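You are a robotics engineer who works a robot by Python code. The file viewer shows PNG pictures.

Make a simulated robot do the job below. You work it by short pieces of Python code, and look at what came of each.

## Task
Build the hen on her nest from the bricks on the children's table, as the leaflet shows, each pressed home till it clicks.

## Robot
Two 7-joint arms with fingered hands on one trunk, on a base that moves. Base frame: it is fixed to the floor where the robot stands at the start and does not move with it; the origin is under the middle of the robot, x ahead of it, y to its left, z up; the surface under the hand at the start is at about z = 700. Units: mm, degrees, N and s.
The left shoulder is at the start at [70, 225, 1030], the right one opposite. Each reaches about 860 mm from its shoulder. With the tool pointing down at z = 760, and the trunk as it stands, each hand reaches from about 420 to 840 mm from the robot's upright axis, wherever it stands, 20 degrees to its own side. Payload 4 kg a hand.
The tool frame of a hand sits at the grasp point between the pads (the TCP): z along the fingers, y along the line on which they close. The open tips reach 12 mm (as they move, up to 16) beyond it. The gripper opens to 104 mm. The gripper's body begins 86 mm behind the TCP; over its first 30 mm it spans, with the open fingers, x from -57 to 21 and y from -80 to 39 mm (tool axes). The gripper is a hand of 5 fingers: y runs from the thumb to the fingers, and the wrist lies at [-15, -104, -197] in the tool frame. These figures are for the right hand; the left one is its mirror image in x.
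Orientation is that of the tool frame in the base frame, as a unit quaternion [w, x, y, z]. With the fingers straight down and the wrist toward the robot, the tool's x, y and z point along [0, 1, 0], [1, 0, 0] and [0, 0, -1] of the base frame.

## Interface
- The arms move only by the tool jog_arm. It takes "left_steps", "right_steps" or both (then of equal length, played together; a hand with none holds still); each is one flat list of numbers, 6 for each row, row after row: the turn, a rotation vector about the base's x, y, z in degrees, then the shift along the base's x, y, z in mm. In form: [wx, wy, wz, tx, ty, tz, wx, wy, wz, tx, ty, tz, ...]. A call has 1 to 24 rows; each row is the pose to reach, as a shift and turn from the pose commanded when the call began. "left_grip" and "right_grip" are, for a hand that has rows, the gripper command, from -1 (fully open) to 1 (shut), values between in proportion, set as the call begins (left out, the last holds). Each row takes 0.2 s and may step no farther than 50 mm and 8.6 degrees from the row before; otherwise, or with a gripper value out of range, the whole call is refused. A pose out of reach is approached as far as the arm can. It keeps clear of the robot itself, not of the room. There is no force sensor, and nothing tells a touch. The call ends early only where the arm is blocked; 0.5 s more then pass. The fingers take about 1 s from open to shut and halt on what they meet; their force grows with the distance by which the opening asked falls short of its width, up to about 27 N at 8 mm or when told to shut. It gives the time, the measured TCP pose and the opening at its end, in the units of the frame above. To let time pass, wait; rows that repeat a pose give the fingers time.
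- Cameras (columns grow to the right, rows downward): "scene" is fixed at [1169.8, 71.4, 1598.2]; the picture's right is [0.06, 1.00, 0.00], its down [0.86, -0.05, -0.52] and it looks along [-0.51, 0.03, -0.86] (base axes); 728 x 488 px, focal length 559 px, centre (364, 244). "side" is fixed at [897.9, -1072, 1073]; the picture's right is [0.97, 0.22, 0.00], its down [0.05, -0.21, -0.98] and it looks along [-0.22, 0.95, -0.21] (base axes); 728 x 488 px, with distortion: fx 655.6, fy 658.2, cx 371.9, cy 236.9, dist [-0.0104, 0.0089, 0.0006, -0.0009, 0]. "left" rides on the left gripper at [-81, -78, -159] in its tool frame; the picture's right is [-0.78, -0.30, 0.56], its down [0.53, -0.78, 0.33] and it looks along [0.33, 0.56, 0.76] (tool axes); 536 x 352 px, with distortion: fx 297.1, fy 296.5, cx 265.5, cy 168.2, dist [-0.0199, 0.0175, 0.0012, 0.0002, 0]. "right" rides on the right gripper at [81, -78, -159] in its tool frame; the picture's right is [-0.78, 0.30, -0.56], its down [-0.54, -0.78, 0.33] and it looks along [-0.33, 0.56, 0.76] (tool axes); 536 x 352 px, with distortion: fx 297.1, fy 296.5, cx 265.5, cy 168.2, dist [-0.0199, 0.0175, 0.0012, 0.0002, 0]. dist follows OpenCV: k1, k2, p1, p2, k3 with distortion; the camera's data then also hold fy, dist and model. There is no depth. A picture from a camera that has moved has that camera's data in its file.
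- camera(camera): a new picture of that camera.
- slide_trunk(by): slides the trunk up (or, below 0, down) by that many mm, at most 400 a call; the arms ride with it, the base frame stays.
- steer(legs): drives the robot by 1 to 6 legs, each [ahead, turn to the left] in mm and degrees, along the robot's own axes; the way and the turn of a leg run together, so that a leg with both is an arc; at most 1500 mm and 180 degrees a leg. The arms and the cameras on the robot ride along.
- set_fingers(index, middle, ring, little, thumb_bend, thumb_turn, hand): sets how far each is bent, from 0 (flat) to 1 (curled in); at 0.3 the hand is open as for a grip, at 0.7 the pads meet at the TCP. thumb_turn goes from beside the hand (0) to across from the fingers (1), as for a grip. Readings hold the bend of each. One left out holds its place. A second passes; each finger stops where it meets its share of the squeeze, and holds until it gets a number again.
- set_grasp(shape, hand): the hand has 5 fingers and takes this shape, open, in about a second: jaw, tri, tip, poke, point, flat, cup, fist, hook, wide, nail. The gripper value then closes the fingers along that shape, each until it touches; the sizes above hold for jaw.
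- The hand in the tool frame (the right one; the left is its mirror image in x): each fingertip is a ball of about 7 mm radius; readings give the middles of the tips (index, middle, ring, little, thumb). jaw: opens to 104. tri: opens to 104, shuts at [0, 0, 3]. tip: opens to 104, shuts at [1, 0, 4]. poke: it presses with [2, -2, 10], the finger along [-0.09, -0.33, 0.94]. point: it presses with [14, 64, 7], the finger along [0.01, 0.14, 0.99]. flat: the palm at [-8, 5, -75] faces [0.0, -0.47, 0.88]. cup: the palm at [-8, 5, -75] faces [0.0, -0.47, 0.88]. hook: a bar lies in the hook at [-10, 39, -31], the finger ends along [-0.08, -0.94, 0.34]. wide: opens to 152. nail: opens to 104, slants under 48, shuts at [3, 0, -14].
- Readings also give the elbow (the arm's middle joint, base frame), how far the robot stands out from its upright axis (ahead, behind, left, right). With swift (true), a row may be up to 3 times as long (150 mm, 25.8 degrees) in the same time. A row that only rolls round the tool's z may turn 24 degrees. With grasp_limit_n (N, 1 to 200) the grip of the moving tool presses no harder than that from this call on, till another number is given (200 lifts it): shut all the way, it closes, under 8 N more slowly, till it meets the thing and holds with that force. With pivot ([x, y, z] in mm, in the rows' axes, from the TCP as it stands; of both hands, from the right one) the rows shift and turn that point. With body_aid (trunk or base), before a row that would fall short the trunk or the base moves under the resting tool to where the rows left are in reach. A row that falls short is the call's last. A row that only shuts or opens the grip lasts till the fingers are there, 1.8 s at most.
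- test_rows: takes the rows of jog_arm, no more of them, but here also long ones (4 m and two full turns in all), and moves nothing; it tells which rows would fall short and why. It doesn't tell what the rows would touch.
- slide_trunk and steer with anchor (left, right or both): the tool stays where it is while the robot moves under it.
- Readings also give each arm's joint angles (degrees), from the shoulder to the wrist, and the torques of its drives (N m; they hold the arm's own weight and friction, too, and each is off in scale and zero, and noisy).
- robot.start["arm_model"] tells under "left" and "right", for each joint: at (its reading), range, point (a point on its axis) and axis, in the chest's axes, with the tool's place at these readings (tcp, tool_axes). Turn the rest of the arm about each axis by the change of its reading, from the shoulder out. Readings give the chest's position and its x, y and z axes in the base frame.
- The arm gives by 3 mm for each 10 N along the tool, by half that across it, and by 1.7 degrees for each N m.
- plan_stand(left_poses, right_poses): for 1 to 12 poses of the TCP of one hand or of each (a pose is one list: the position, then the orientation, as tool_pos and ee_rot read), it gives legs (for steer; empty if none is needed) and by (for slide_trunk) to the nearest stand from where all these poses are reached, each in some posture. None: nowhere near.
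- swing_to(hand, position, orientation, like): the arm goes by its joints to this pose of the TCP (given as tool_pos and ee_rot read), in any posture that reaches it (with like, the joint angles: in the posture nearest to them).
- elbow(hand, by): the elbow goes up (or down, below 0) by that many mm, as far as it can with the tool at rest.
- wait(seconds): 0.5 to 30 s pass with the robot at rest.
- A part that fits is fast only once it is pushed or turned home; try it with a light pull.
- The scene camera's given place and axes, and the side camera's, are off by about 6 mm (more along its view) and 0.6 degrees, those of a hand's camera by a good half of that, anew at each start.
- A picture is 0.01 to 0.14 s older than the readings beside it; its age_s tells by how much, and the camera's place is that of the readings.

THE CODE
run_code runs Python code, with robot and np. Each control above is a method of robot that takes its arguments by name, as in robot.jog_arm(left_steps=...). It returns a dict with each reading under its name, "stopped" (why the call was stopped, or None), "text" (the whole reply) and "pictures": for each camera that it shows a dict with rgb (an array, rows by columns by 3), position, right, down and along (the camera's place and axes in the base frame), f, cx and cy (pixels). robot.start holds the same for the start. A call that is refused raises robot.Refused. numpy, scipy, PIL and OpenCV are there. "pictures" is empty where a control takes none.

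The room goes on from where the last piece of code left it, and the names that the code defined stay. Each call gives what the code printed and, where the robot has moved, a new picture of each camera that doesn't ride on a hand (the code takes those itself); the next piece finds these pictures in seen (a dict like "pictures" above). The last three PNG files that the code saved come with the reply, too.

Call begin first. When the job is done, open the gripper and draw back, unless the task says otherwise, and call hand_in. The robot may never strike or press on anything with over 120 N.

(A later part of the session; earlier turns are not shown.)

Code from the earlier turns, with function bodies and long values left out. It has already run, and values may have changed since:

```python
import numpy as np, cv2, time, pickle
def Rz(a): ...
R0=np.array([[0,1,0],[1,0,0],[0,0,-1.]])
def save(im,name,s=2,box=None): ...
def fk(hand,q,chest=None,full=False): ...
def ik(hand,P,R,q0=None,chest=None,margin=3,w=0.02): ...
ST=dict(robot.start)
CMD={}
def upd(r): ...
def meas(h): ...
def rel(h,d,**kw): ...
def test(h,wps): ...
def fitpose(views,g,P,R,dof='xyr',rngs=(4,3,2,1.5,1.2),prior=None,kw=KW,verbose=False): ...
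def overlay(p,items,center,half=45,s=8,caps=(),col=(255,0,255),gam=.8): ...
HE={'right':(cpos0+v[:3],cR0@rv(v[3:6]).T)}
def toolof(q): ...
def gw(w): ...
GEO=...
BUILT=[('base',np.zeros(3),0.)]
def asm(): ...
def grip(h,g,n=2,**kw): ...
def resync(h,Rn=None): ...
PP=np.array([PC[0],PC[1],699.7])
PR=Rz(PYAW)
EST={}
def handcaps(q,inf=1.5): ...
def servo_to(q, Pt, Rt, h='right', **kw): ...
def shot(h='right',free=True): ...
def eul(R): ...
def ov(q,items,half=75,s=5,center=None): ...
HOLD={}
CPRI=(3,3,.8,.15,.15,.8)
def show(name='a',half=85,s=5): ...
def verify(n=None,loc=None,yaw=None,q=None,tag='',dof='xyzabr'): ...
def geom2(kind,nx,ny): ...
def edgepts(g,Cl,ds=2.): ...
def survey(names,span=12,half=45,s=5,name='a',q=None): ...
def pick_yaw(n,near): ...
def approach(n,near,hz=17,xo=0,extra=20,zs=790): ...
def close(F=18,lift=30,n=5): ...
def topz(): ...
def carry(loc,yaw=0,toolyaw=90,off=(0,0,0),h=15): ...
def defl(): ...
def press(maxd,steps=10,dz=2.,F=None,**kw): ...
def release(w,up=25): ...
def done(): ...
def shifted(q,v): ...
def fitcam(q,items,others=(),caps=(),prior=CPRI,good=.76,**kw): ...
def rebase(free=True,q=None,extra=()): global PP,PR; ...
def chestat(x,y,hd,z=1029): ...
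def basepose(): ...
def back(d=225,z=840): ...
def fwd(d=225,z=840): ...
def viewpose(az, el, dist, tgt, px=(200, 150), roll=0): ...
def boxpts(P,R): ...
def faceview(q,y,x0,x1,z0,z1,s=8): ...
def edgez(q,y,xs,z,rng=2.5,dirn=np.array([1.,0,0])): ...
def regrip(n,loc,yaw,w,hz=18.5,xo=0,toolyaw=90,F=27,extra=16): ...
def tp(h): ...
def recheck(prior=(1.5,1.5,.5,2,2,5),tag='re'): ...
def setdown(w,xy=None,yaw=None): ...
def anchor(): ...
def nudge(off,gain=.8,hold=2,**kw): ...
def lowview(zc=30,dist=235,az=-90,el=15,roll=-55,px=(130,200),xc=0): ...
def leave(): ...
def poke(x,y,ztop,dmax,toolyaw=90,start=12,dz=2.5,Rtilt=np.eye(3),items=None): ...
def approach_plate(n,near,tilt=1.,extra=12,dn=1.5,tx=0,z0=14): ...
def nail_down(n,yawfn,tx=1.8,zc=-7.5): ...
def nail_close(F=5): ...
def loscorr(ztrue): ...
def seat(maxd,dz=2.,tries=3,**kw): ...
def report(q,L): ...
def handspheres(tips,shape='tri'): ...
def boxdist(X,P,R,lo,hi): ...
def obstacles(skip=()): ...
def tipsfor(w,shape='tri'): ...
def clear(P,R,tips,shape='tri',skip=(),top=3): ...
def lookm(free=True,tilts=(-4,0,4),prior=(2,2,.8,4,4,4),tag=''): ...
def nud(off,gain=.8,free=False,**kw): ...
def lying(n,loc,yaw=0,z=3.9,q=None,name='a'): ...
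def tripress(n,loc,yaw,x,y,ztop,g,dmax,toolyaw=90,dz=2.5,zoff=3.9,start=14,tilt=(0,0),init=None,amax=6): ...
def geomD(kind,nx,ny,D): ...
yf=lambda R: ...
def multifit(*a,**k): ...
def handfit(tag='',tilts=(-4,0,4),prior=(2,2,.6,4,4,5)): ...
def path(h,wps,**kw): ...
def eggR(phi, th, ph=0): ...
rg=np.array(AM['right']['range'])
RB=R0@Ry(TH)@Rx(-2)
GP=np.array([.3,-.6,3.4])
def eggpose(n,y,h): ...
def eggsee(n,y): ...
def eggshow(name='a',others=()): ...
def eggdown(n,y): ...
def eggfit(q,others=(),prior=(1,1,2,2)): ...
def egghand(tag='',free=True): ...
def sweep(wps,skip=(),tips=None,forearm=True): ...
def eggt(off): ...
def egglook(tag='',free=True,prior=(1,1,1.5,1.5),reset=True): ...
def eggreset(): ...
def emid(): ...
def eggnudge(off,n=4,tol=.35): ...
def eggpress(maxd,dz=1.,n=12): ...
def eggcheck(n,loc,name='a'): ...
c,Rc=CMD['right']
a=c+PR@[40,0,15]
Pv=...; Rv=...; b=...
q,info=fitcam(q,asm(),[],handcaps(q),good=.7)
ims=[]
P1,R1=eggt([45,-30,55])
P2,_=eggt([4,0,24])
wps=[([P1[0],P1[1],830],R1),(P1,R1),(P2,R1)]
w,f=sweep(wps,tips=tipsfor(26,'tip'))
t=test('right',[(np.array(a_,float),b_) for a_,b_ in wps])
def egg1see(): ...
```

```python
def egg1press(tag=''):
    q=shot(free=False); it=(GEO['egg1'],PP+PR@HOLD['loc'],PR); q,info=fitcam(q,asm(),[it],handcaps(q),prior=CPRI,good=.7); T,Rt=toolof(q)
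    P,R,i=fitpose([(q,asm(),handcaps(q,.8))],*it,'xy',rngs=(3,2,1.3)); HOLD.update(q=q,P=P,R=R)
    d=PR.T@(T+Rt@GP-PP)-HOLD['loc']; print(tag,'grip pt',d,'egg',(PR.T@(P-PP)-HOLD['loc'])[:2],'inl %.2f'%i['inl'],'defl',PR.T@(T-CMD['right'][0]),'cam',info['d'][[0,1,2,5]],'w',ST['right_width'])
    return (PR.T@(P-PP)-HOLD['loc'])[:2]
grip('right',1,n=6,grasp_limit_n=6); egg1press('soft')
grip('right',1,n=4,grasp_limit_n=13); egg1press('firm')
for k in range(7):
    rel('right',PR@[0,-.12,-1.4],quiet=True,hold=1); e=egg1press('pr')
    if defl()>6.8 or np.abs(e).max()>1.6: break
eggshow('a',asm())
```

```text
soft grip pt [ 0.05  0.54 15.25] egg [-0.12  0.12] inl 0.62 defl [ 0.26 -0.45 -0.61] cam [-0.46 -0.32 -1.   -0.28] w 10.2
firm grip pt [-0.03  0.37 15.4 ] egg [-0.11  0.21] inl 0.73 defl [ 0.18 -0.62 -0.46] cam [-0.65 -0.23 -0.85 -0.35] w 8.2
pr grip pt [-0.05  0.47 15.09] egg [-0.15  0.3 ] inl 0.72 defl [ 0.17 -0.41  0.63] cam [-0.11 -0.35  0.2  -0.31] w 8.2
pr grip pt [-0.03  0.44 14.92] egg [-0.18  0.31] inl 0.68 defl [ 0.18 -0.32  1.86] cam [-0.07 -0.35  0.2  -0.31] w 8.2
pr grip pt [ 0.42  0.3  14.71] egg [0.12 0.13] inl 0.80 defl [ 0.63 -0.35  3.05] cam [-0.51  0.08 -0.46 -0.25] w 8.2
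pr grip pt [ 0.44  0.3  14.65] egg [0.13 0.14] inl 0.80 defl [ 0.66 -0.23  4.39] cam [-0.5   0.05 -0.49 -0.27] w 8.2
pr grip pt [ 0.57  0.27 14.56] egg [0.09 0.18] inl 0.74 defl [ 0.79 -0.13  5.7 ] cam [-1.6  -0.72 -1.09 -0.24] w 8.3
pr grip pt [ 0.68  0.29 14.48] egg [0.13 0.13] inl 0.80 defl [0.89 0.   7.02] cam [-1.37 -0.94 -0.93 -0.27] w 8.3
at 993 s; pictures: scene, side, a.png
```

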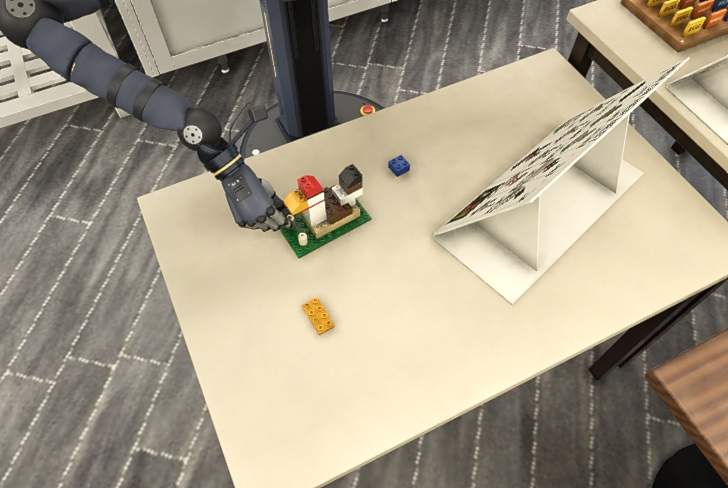

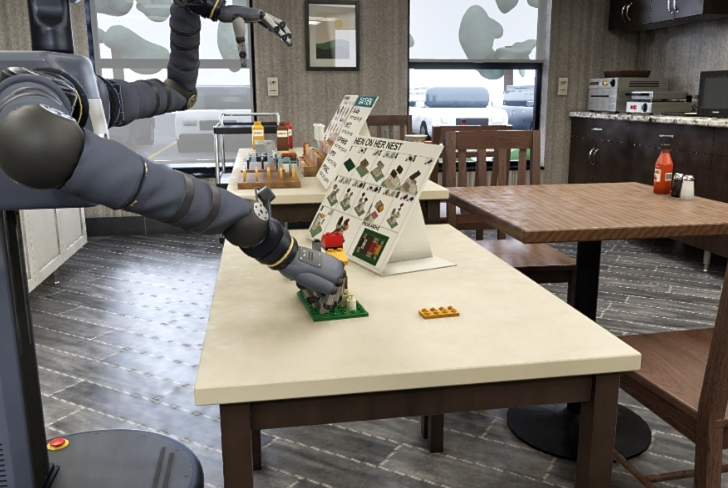

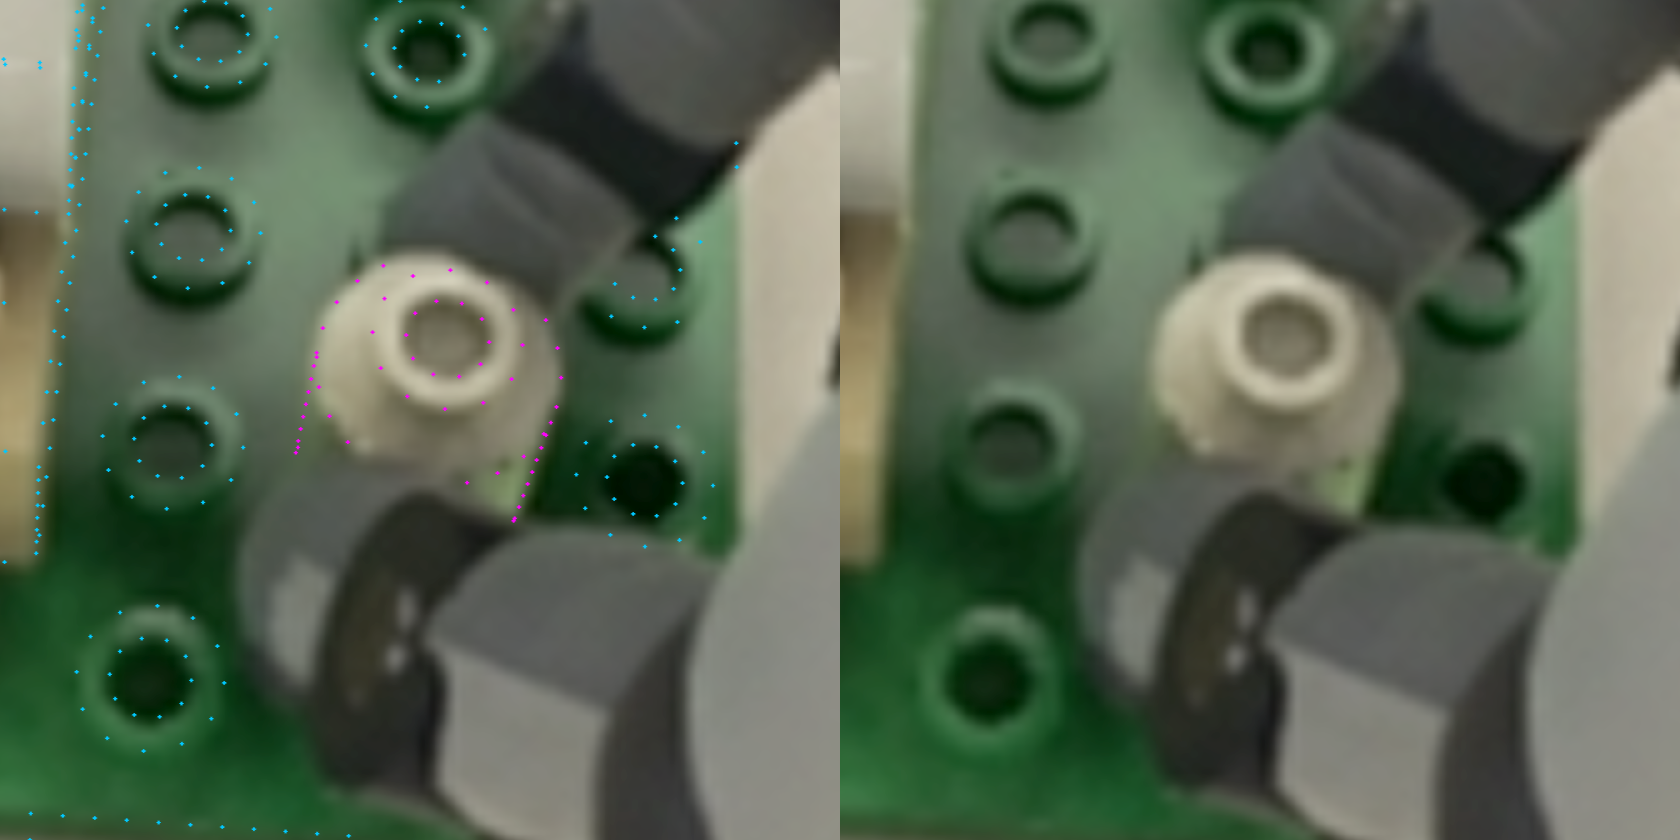

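```python
rel('right',PR@[.3,.3,max(0,defl()-1.2)],quiet=True,step=2,hold=1); grip('right',gw(26),n=5)
q=eggcheck('egg1',HOLD['loc'],'b')
c,Rc=CMD['right']; wps=[(c+PR@[3,0,24],Rc),(c+PR@[30,-10,35],Rc)]; w,f=sweep(wps,skip=['egg1'])
if w>0: path('right',wps,step=8,quiet=True); q=eggcheck('egg1',HOLD['loc'],'a'); done(); q=eggcheck('egg2',[56,24,6.4],'c')
```

```text
z [0.   0.   1.32] [-0.  0.] inl 0.72/65
xy [ 0.14  0.64 -0.  ] [-0.  0.] inl 0.70/67
xyab [0.57 1.32 0.01] [ 2.22 -1.73] inl 0.69/64
zab [0.19 0.27 1.76] [ 1.6  -1.12] inl 0.75/67
worst [(11.4, 'egg2', 'f0', [576.0, -45.0, 733.0]), (16.9, 'egg2', 'f0', [577.0, -46.0, 745.0])] forearm 124 ikerr 0.0
z [0.   0.   0.87] [-0.  0.] inl 0.92/72
xy [-0.15  0.3  -0.  ] [-0.  0.] inl 0.96/72
xyab [-0.16  0.05  0.  ] [-0.76  0.07] inl 0.94/72
zab [0.02 0.09 1.05] [ 0.53 -0.12] inl 0.85/72
z [ 0.    0.   -0.22] [-0.  0.] inl 0.96/48
xy [ 0.06 -0.12 -0.  ] [-0.  0.] inl 0.97/61
xyab [0.03 0.64 0.01] [1.92 0.03] inl 0.96/52
zab [-0.03  0.19  0.21] [1.15 0.15] inl 0.97/60
at 998 s; pictures: scene, side, b.png, a.png, c.png
```

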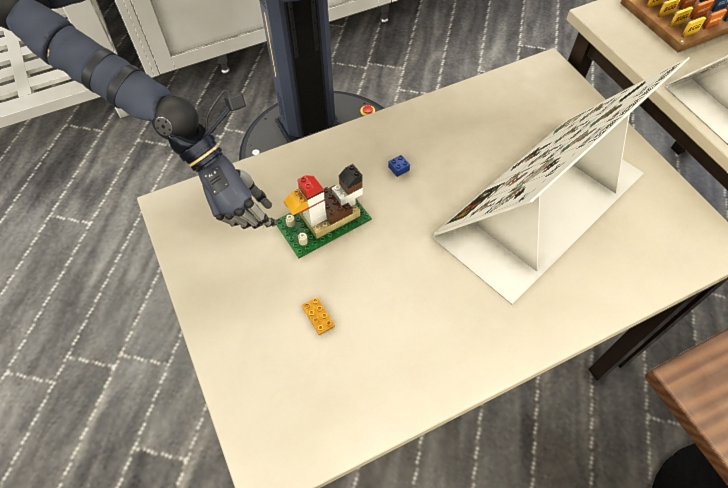

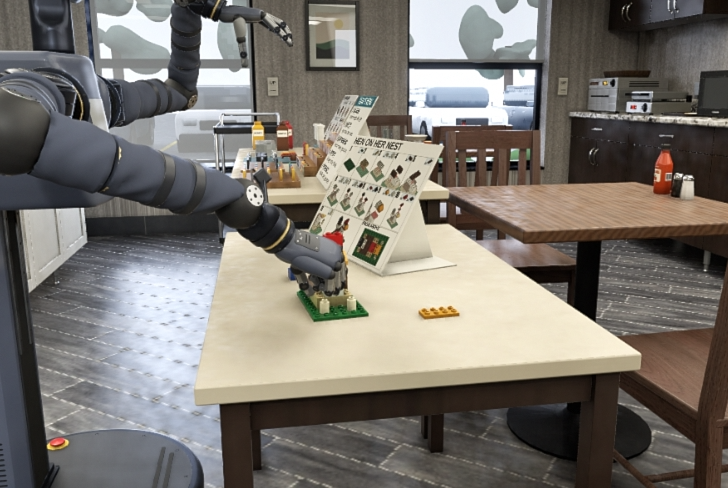

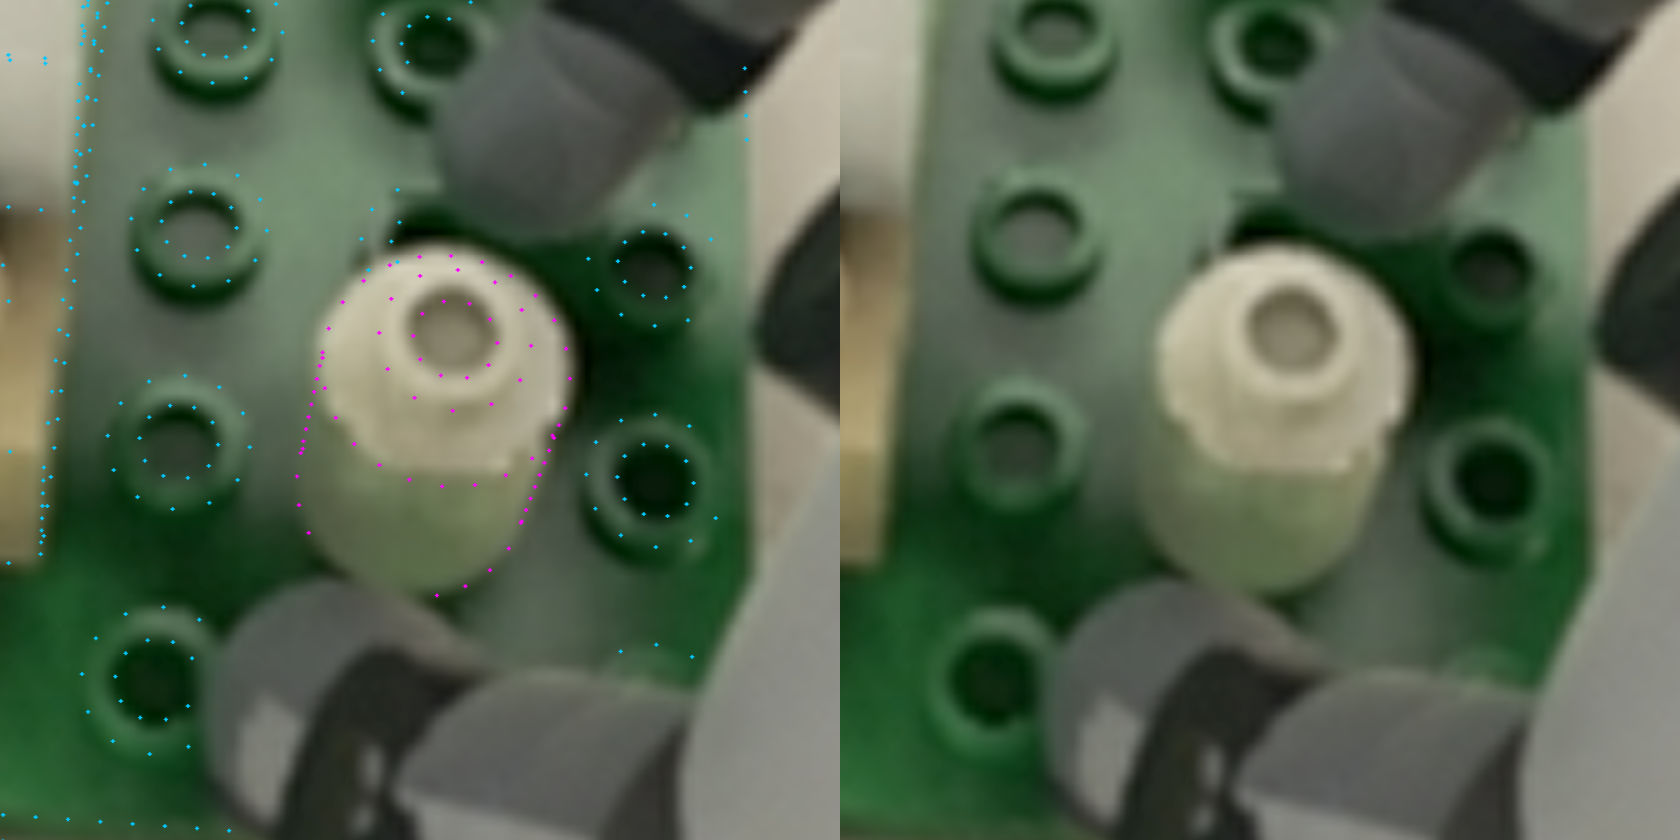

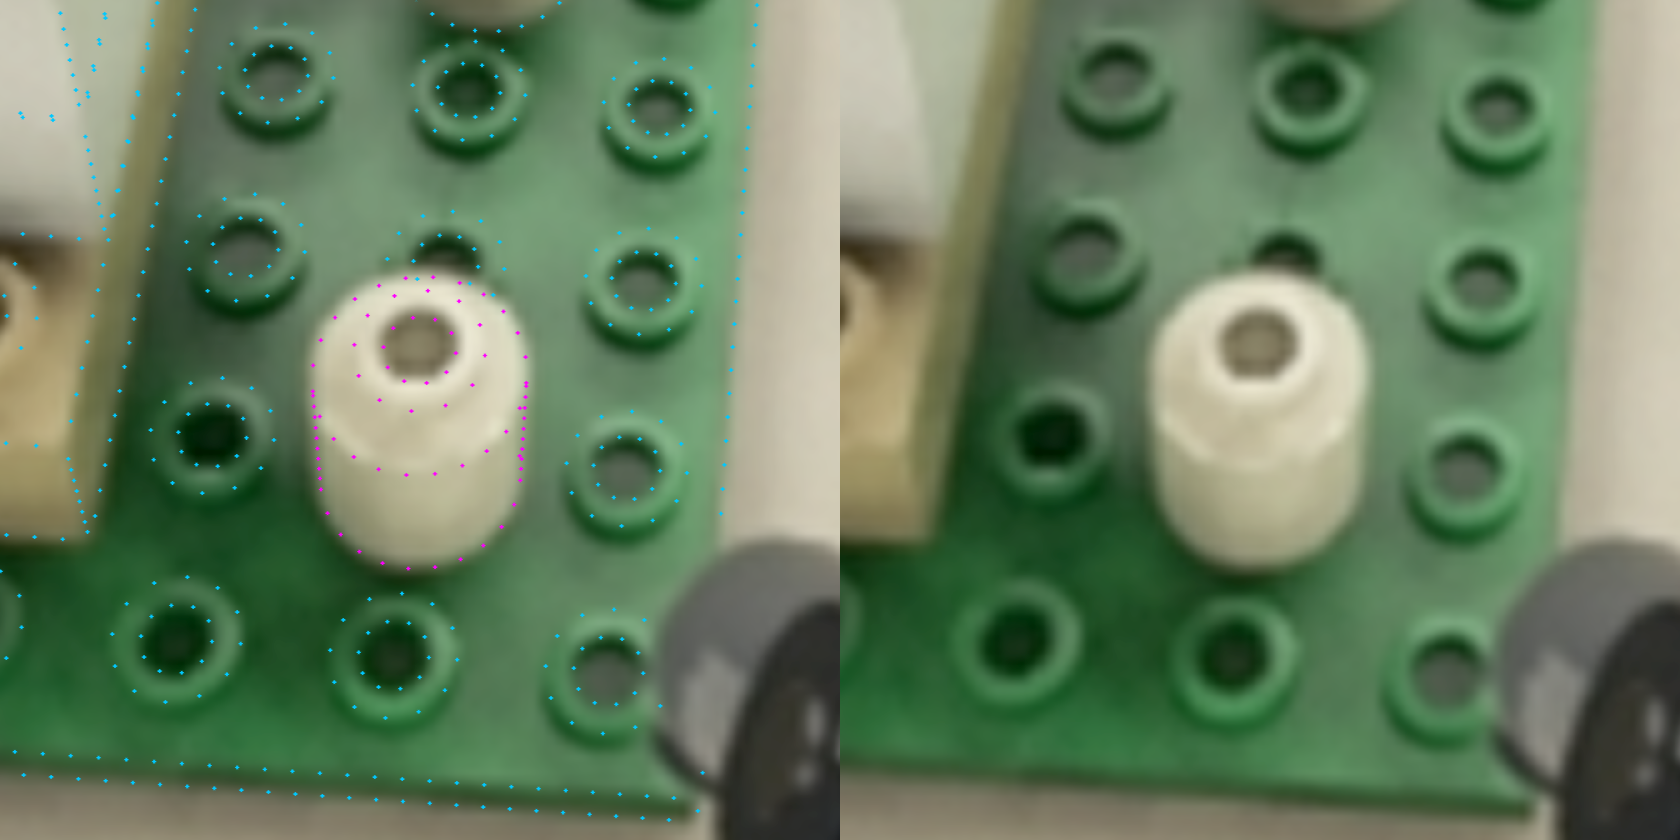

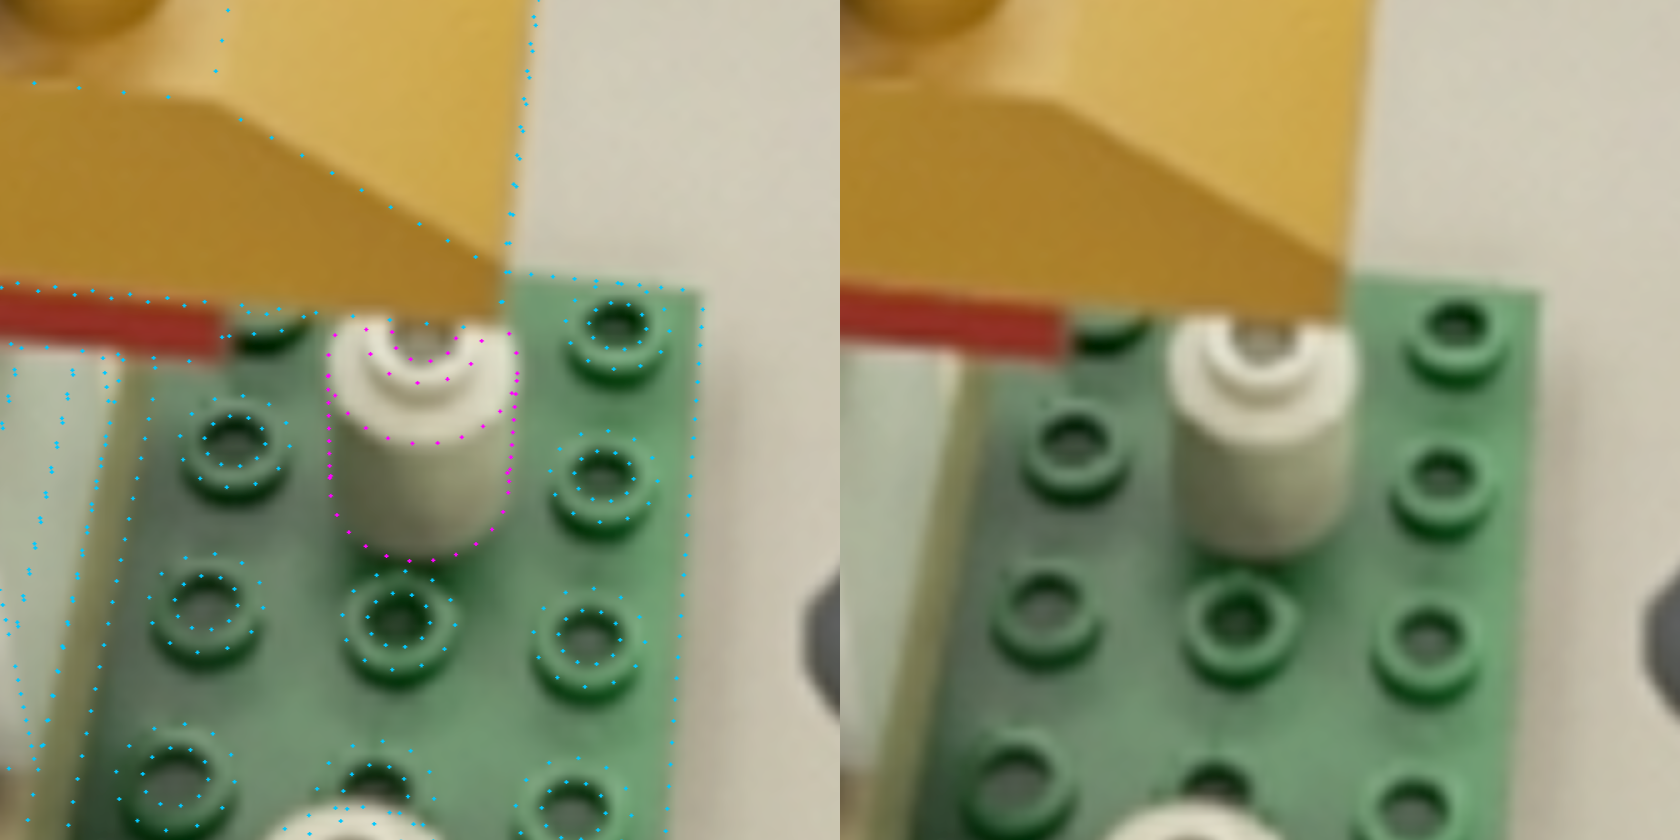

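```python
(bx,by),hd=basepose(); tp=tipsfor(3,'tip'); out=[]
for dist in(150,170,190):
  for px in((110,150),(130,110),(150,80),(110,200),(170,60)):
    for roll in(-55,-35,-15,0):
      for el in(10,):
        Pv,Rv=viewpose(0,el,dist,[56,0,20],px,roll); cl=clear(Pv,Rv,tp,'tip',top=2)
        if cl[0][0]<16: continue
        for d in(0,120,200):
            ch=chestat(bx+d*np.cos(np.radians(hd)),by+d*np.sin(np.radians(hd)),hd,1050)
            qq,e=ik('right',Pv,Rv,q0=[35,50,-20,55,135,-90,-110],chest=ch); mg=np.minimum(qq-rg[:,0],rg[:,1]-qq).min()
            if e<.5 and mg>8: print(dist,px,roll,d,cl,np.round(qq).astype(int).tolist(),np.round(fk('right',qq,ch,True)[2][3]),np.round(PR.T@(Pv-PP))); break
```

```text
150 (110, 150) -55 120 [(20.8, 'table', 'cam'), (33.6, 'oslope', 'palm')] [31, 39, -24, 58, 138, -100, -119] [ 482. -250.  835.] [33. 90. 60.]
150 (130, 110) -55 120 [(22.5, 'table', 'cam'), (36.0, 'oplate', 'thumb')] [31, 40, -25, 60, 134, -95, -119] [ 481. -257.  838.] [ 39. 102.  39.]
150 (110, 200) -55 200 [(19.3, 'table', 'cam'), (24.3, 'oslope', 'f0')] [14, 47, -19, 79, 147, -100, -119] [ 498. -281.  830.] [25. 67. 76.]
170 (110, 150) -55 120 [(24.3, 'table', 'cam'), (43.3, 'oslope', 'f0')] [33, 39, -23, 55, 138, -103, -119] [ 487. -251.  841.] [52. 90. 63.]
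170 (130, 110) -55 120 [(25.9, 'table', 'cam'), (33.8, 'oplate', 'thumb')] [33, 41, -25, 56, 134, -98, -120] [ 486. -258.  845.] [ 59. 102.  42.]
170 (110, 200) -55 200 [(22.8, 'table', 'cam'), (25.4, 'oslope', 'f0')] [15, 48, -18, 77, 148, -103, -119] [ 501. -284.  835.] [44. 67. 79.]
190 (110, 150) -55 120 [(27.8, 'table', 'cam'), (47.7, 'oslope', 'f0')] [35, 40, -23, 51, 138, -107, -120] [ 494. -250.  848.] [72. 90. 67.]
190 (130, 110) -55 120 [(29.4, 'table', 'cam'), (34.3, 'oplate', 'thumb')] [34, 41, -25, 52, 134, -101, -120] [ 493. -258.  852.] [ 78. 102.  46.]
190 (110, 200) -55 200 [(26.2, 'table', 'cam'), (29.3, 'oslope', 'f0')] [16, 48, -18, 74, 148, -106, -119] [ 506. -286.  840.] [64. 67. 83.]
at 998 s; pictures: none, as the robot has not moved
```

```python
import inspect
c,Rc=CMD['right']
p1=c+PR@np.array([18,-22,25.]); p2=np.array([p1[0],p1[1],890.])
wps=[(p1,None),(p2,None),([560,-90,915],Rz(30)@R0)]
try:
    print(sweep([(p1,Rc),(p2,Rc),(np.array([560,-90,915.]),Rz(30)@R0)]))
except Exception as e:
    print('sweep err',e)
print(test('right',[(p1,Rc),(p2,Rc),(np.array([560,-90,915.]),Rz(30)@R0)]) if 'test' in globals() else None)
```

```text
worst [(36.3, 'oslope', 'f0', [578.0, -83.0, 765.0]), (38.5, 'oslope', 'f0', [575.0, -92.0, 773.0])] forearm 168 ikerr 0.0
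(36.3, np.float64(167.8329754662768))
every row is in reach
right fingertips at the last pose, as now bent (base frame): [[578.0, -80.0, 911.0], [562.0, -100.0, 962.0], [567.0, -115.0, 971.0], [572.0, -125.0, 977.0], [543.0, -100.0, 912.0]]
at 998 s; pictures: scene, side
```

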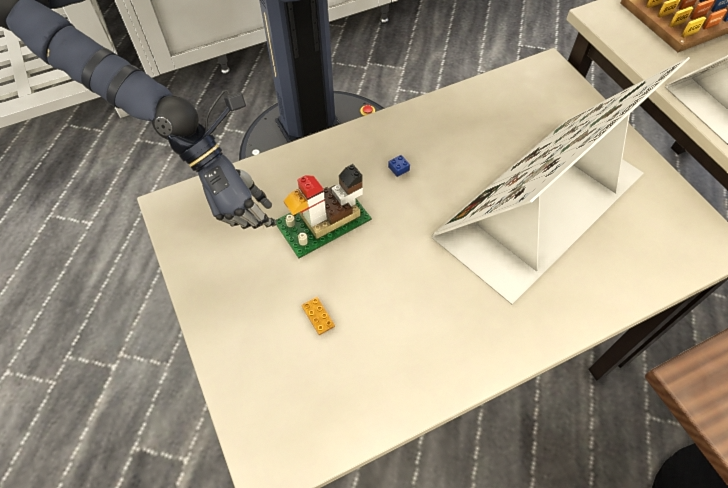

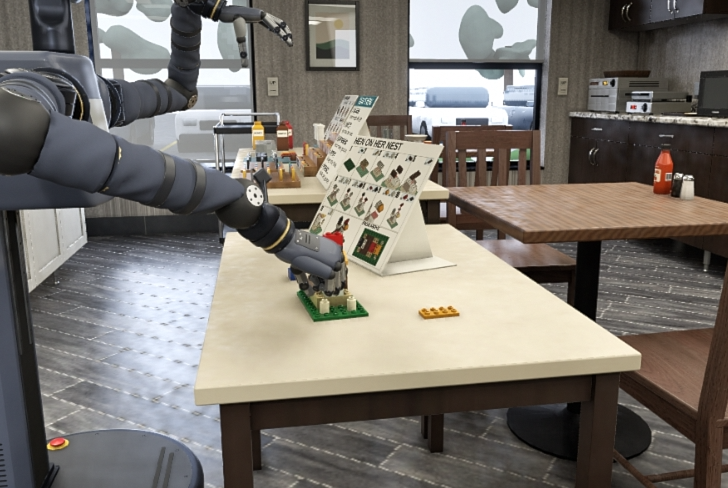

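```python
r=path('right',[(p1,None),(p2,None),([560,-90,915],Rz(30)@R0)],quiet=True); print(r['stopped'], meas('right')[0])
for az in (170,180,190):
    pass
for az in (-10,0,10):
    for el,dist in ((10,170),(10,190),(14,190)):
        P,R=viewpose(az,el,dist,[56,0,20],(110,150),-55)
        print(az,el,dist,P.round(), (P+R@HE['right'][0]).round())
```

```text
None [560.  -89.7 916. ]
-10 10 170 [678.   3. 763.] [ 651. -188.  749.]
-10 10 190 [685. -15. 766.] [ 657. -206.  752.]
-10 14 190 [684. -12. 767.] [ 656. -204.  765.]
0 10 170 [671.  17. 763.] [ 677. -176.  749.]
0 10 190 [681.   0. 766.] [ 687. -193.  752.]
0 14 190 [679.   3. 767.] [ 686. -191.  765.]
10 10 170 [662.  30. 763.] [ 701. -159.  749.]
10 10 190 [675.  15. 766.] [ 714. -175.  752.]
10 14 190 [672.  17. 767.] [ 712. -172.  765.]
at 1000 s; pictures: scene, side
```

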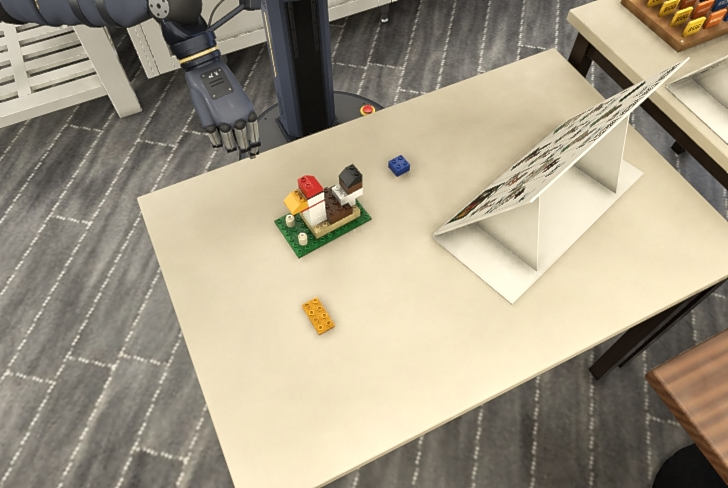

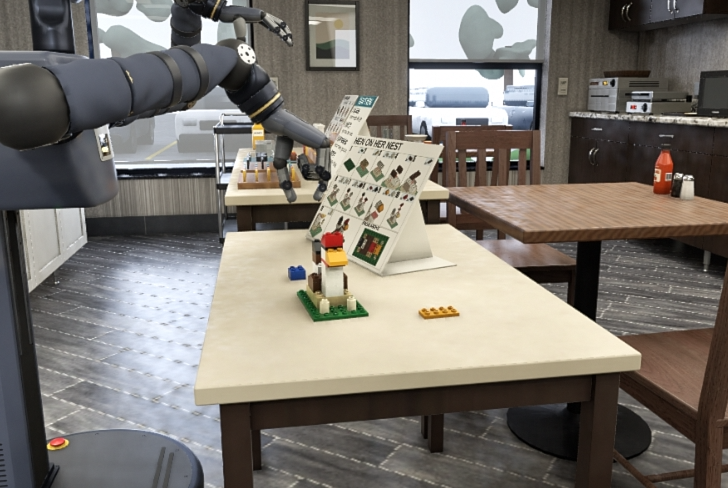

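```python
print(ST.get('text','')[:1500] if isinstance(ST,dict) else ST)
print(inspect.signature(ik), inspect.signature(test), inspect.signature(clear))
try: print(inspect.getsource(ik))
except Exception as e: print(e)
for az in (-50,-40,-30,-20,-10,0):
    for el,dist,px,roll in ((10,175,(110,150),-55),(12,175,(110,200),-55),(12,190,(110,200),-45)):
        P,R=viewpose(az,el,dist,[56,0,20],px,roll)
        wps=[(np.array([P[0],P[1],900.]),Rz(30)@R0),(np.array([P[0],P[1],900.]),R),(P,R)]
        import io,contextlib
        b=io.StringIO()
        with contextlib.redirect_stdout(b):
            s=sweep(wps)
        print(az,el,dist,roll,P.round(),(P+R@HE['right'][0]).round(),b.getvalue().strip()[:200])
```

```text
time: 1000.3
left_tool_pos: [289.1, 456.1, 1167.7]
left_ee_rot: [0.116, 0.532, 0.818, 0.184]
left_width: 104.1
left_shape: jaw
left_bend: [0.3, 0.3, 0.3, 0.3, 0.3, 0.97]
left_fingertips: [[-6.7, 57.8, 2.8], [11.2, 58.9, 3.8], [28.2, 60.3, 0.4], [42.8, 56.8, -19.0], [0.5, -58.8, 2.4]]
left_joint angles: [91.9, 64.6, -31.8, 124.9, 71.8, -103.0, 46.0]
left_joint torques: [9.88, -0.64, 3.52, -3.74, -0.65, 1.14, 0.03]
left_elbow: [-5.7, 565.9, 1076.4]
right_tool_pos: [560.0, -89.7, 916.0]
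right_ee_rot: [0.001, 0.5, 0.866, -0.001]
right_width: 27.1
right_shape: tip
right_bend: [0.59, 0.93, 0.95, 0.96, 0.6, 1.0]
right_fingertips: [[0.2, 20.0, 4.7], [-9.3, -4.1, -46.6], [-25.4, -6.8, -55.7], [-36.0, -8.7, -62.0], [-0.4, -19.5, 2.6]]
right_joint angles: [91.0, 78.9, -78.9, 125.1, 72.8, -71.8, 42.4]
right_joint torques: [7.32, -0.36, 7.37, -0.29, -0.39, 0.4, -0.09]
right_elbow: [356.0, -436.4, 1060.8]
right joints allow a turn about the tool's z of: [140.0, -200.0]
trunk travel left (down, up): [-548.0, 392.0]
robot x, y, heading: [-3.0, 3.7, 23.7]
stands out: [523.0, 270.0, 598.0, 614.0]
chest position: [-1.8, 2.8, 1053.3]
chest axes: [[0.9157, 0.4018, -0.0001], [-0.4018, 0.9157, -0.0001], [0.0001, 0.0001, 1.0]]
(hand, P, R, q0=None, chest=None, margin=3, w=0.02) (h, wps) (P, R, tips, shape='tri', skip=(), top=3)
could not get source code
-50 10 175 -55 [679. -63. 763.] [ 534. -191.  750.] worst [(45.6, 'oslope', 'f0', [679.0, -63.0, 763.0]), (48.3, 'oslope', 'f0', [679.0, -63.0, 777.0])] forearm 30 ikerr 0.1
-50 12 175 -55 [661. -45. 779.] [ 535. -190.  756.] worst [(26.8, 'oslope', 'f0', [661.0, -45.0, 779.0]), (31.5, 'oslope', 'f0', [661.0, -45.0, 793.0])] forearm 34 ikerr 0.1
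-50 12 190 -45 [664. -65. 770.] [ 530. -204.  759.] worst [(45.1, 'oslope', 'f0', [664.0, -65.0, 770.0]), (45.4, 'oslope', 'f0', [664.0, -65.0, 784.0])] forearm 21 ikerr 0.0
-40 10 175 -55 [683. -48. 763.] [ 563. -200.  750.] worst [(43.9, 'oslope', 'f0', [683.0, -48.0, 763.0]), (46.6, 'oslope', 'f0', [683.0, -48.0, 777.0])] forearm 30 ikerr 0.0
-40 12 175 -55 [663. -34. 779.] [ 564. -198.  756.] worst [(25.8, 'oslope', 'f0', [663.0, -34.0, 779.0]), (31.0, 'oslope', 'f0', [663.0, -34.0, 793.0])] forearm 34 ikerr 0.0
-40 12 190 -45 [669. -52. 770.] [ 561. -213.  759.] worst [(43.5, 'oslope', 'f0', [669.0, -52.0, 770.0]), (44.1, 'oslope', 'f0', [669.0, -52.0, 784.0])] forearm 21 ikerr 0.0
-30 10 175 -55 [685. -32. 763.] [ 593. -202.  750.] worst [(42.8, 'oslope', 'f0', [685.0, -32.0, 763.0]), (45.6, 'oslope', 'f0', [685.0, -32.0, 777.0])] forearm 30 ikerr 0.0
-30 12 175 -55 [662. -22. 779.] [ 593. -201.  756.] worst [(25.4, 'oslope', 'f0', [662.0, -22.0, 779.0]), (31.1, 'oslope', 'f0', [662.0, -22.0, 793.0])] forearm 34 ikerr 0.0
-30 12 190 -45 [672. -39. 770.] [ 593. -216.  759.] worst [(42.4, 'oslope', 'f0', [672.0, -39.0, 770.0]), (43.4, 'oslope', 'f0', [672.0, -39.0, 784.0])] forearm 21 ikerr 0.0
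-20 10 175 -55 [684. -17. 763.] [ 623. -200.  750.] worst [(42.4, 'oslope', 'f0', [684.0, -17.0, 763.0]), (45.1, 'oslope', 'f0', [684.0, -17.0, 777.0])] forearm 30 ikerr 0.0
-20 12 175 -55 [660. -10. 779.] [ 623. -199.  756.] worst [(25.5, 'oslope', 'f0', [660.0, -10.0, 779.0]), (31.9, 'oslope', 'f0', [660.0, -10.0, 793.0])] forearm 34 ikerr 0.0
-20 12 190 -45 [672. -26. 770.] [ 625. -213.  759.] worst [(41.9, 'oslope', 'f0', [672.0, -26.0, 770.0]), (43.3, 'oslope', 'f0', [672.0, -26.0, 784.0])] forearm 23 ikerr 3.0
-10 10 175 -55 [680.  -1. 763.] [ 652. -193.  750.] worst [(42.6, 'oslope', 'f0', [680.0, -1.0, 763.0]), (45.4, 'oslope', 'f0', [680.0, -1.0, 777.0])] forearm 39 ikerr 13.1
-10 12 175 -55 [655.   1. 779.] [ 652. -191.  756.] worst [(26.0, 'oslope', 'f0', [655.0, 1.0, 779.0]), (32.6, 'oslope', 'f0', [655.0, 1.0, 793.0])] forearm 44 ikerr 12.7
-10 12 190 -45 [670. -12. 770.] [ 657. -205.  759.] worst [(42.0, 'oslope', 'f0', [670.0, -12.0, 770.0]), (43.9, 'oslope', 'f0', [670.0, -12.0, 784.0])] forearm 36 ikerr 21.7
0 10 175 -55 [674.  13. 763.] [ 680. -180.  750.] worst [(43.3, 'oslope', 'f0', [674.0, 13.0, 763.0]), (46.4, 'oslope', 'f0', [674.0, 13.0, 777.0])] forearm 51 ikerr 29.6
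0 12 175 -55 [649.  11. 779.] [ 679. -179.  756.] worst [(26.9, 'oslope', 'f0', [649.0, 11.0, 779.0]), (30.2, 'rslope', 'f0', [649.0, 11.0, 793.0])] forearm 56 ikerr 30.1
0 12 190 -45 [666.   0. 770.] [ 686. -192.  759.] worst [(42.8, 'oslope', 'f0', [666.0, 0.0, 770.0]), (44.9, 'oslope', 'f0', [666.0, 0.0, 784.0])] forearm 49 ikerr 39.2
at 1000 s; pictures: none, as the robot has not moved
```

```python
P,R=viewpose(-30,10,175,[56,0,20],(110,150),-55)
wps=[(np.array([P[0],P[1],905.]),Rz(30)@R0),(np.array([P[0],P[1],905.]),R),(P,R)]
print(sweep(wps)); t=test('right',wps); print(t)
```

```text
worst [(42.8, 'oslope', 'f0', [685.0, -32.0, 763.0]), (45.7, 'oslope', 'f0', [685.0, -32.0, 778.0])] forearm 30 ikerr 0.0
(42.8, np.float64(29.608389887534486))
every row is in reach
right fingertips at the last pose, as now bent (base frame): [[680.0, -18.0, 777.0], [684.0, -74.0, 787.0], [698.0, -84.0, 795.0], [707.0, -90.0, 801.0], [692.0, -40.0, 746.0]]
at 1000 s; pictures: scene, side
```

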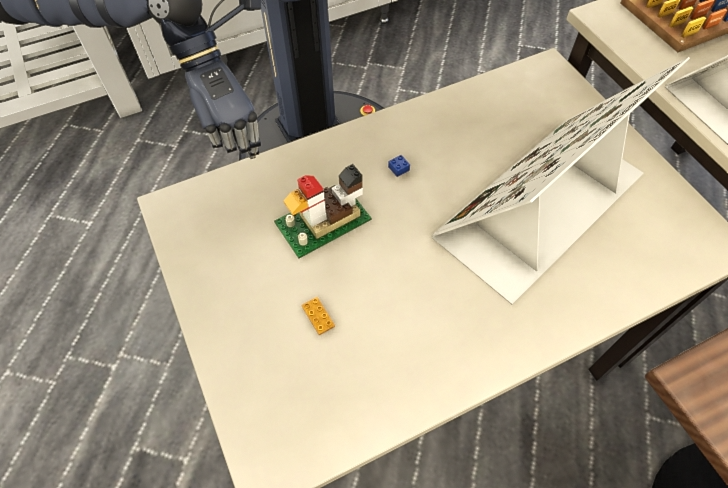

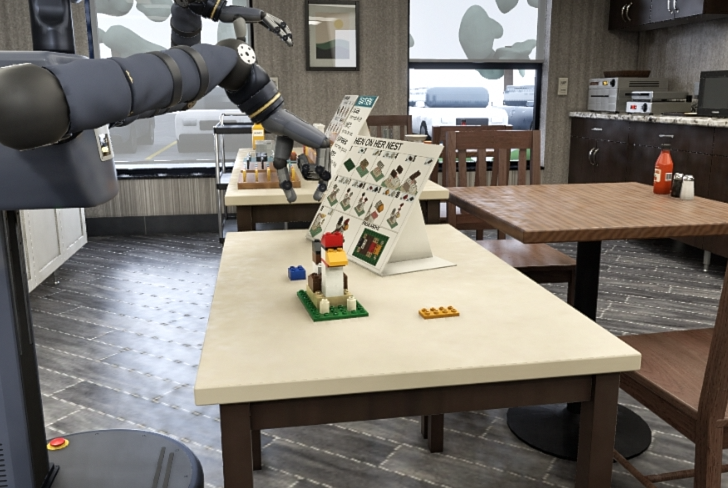

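```python
VP,VR=P,R
r=path('right',wps[:2]+[(VP+[0,0,30],VR)],quiet=True); print(r['stopped'],meas('right')[0],ST['right_elbow'])
```

```text
None [686.7 -33.6 794. ] [381.9, -311.7, 858.8]
at 1005 s; pictures: scene, side
```

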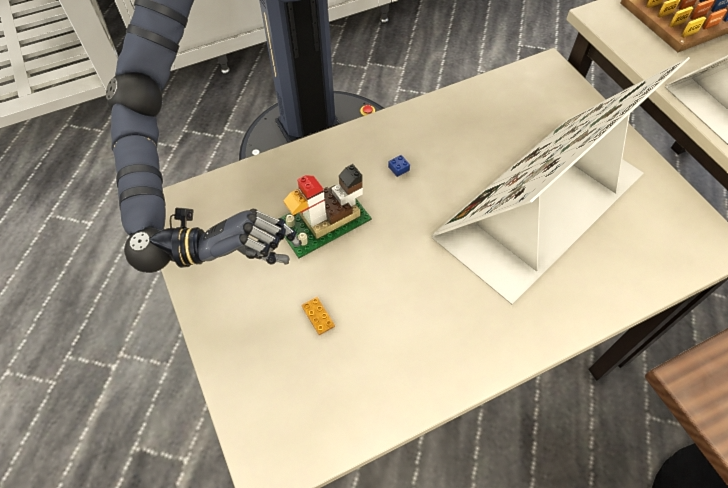

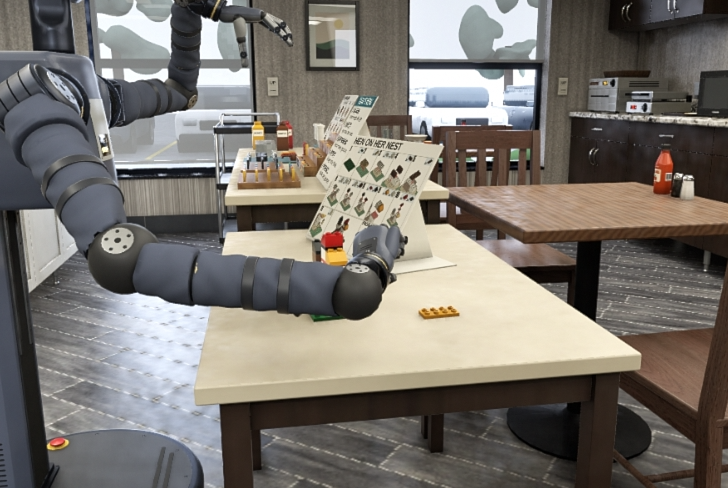

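```python
r=path('right',[(VP,VR)],quiet=True); print(r['stopped'],meas('right')[0],ST['right_elbow'])
q=eggcheck('egg1',np.array([56,-24,6.4]),'a')
q2=eggcheck('egg2',np.array([56,24,6.4]),'b')
save(q['rgb'],'c',2)
```

```text
None [686.4 -34.3 764.8] [385.5, -297.5, 852.2]
z [0.   0.   0.21] [-0.  0.] inl 0.59/64
xy [-0.76  0.56 -0.  ] [-0.  0.] inl 0.68/63
xyab [-0.63  0.1   0.  ] [-1.25  0.59] inl 0.71/63
zab [-0.27 -0.16  0.27] [-0.98  1.64] inl 0.75/68
z [ 0.    0.   -0.13] [-0.  0.] inl 0.43/58
xy [-0.61 -0.17 -0.  ] [-0.  0.] inl 0.61/64
xyab [-3.2   1.58  0.03] [2.1  3.81] inl 0.76/55
zab [-0.8   0.7   0.77] [4.15 4.8 ] inl 0.52/58
at 1005 s; pictures: scene, side, a.png, b.png, c.png
```

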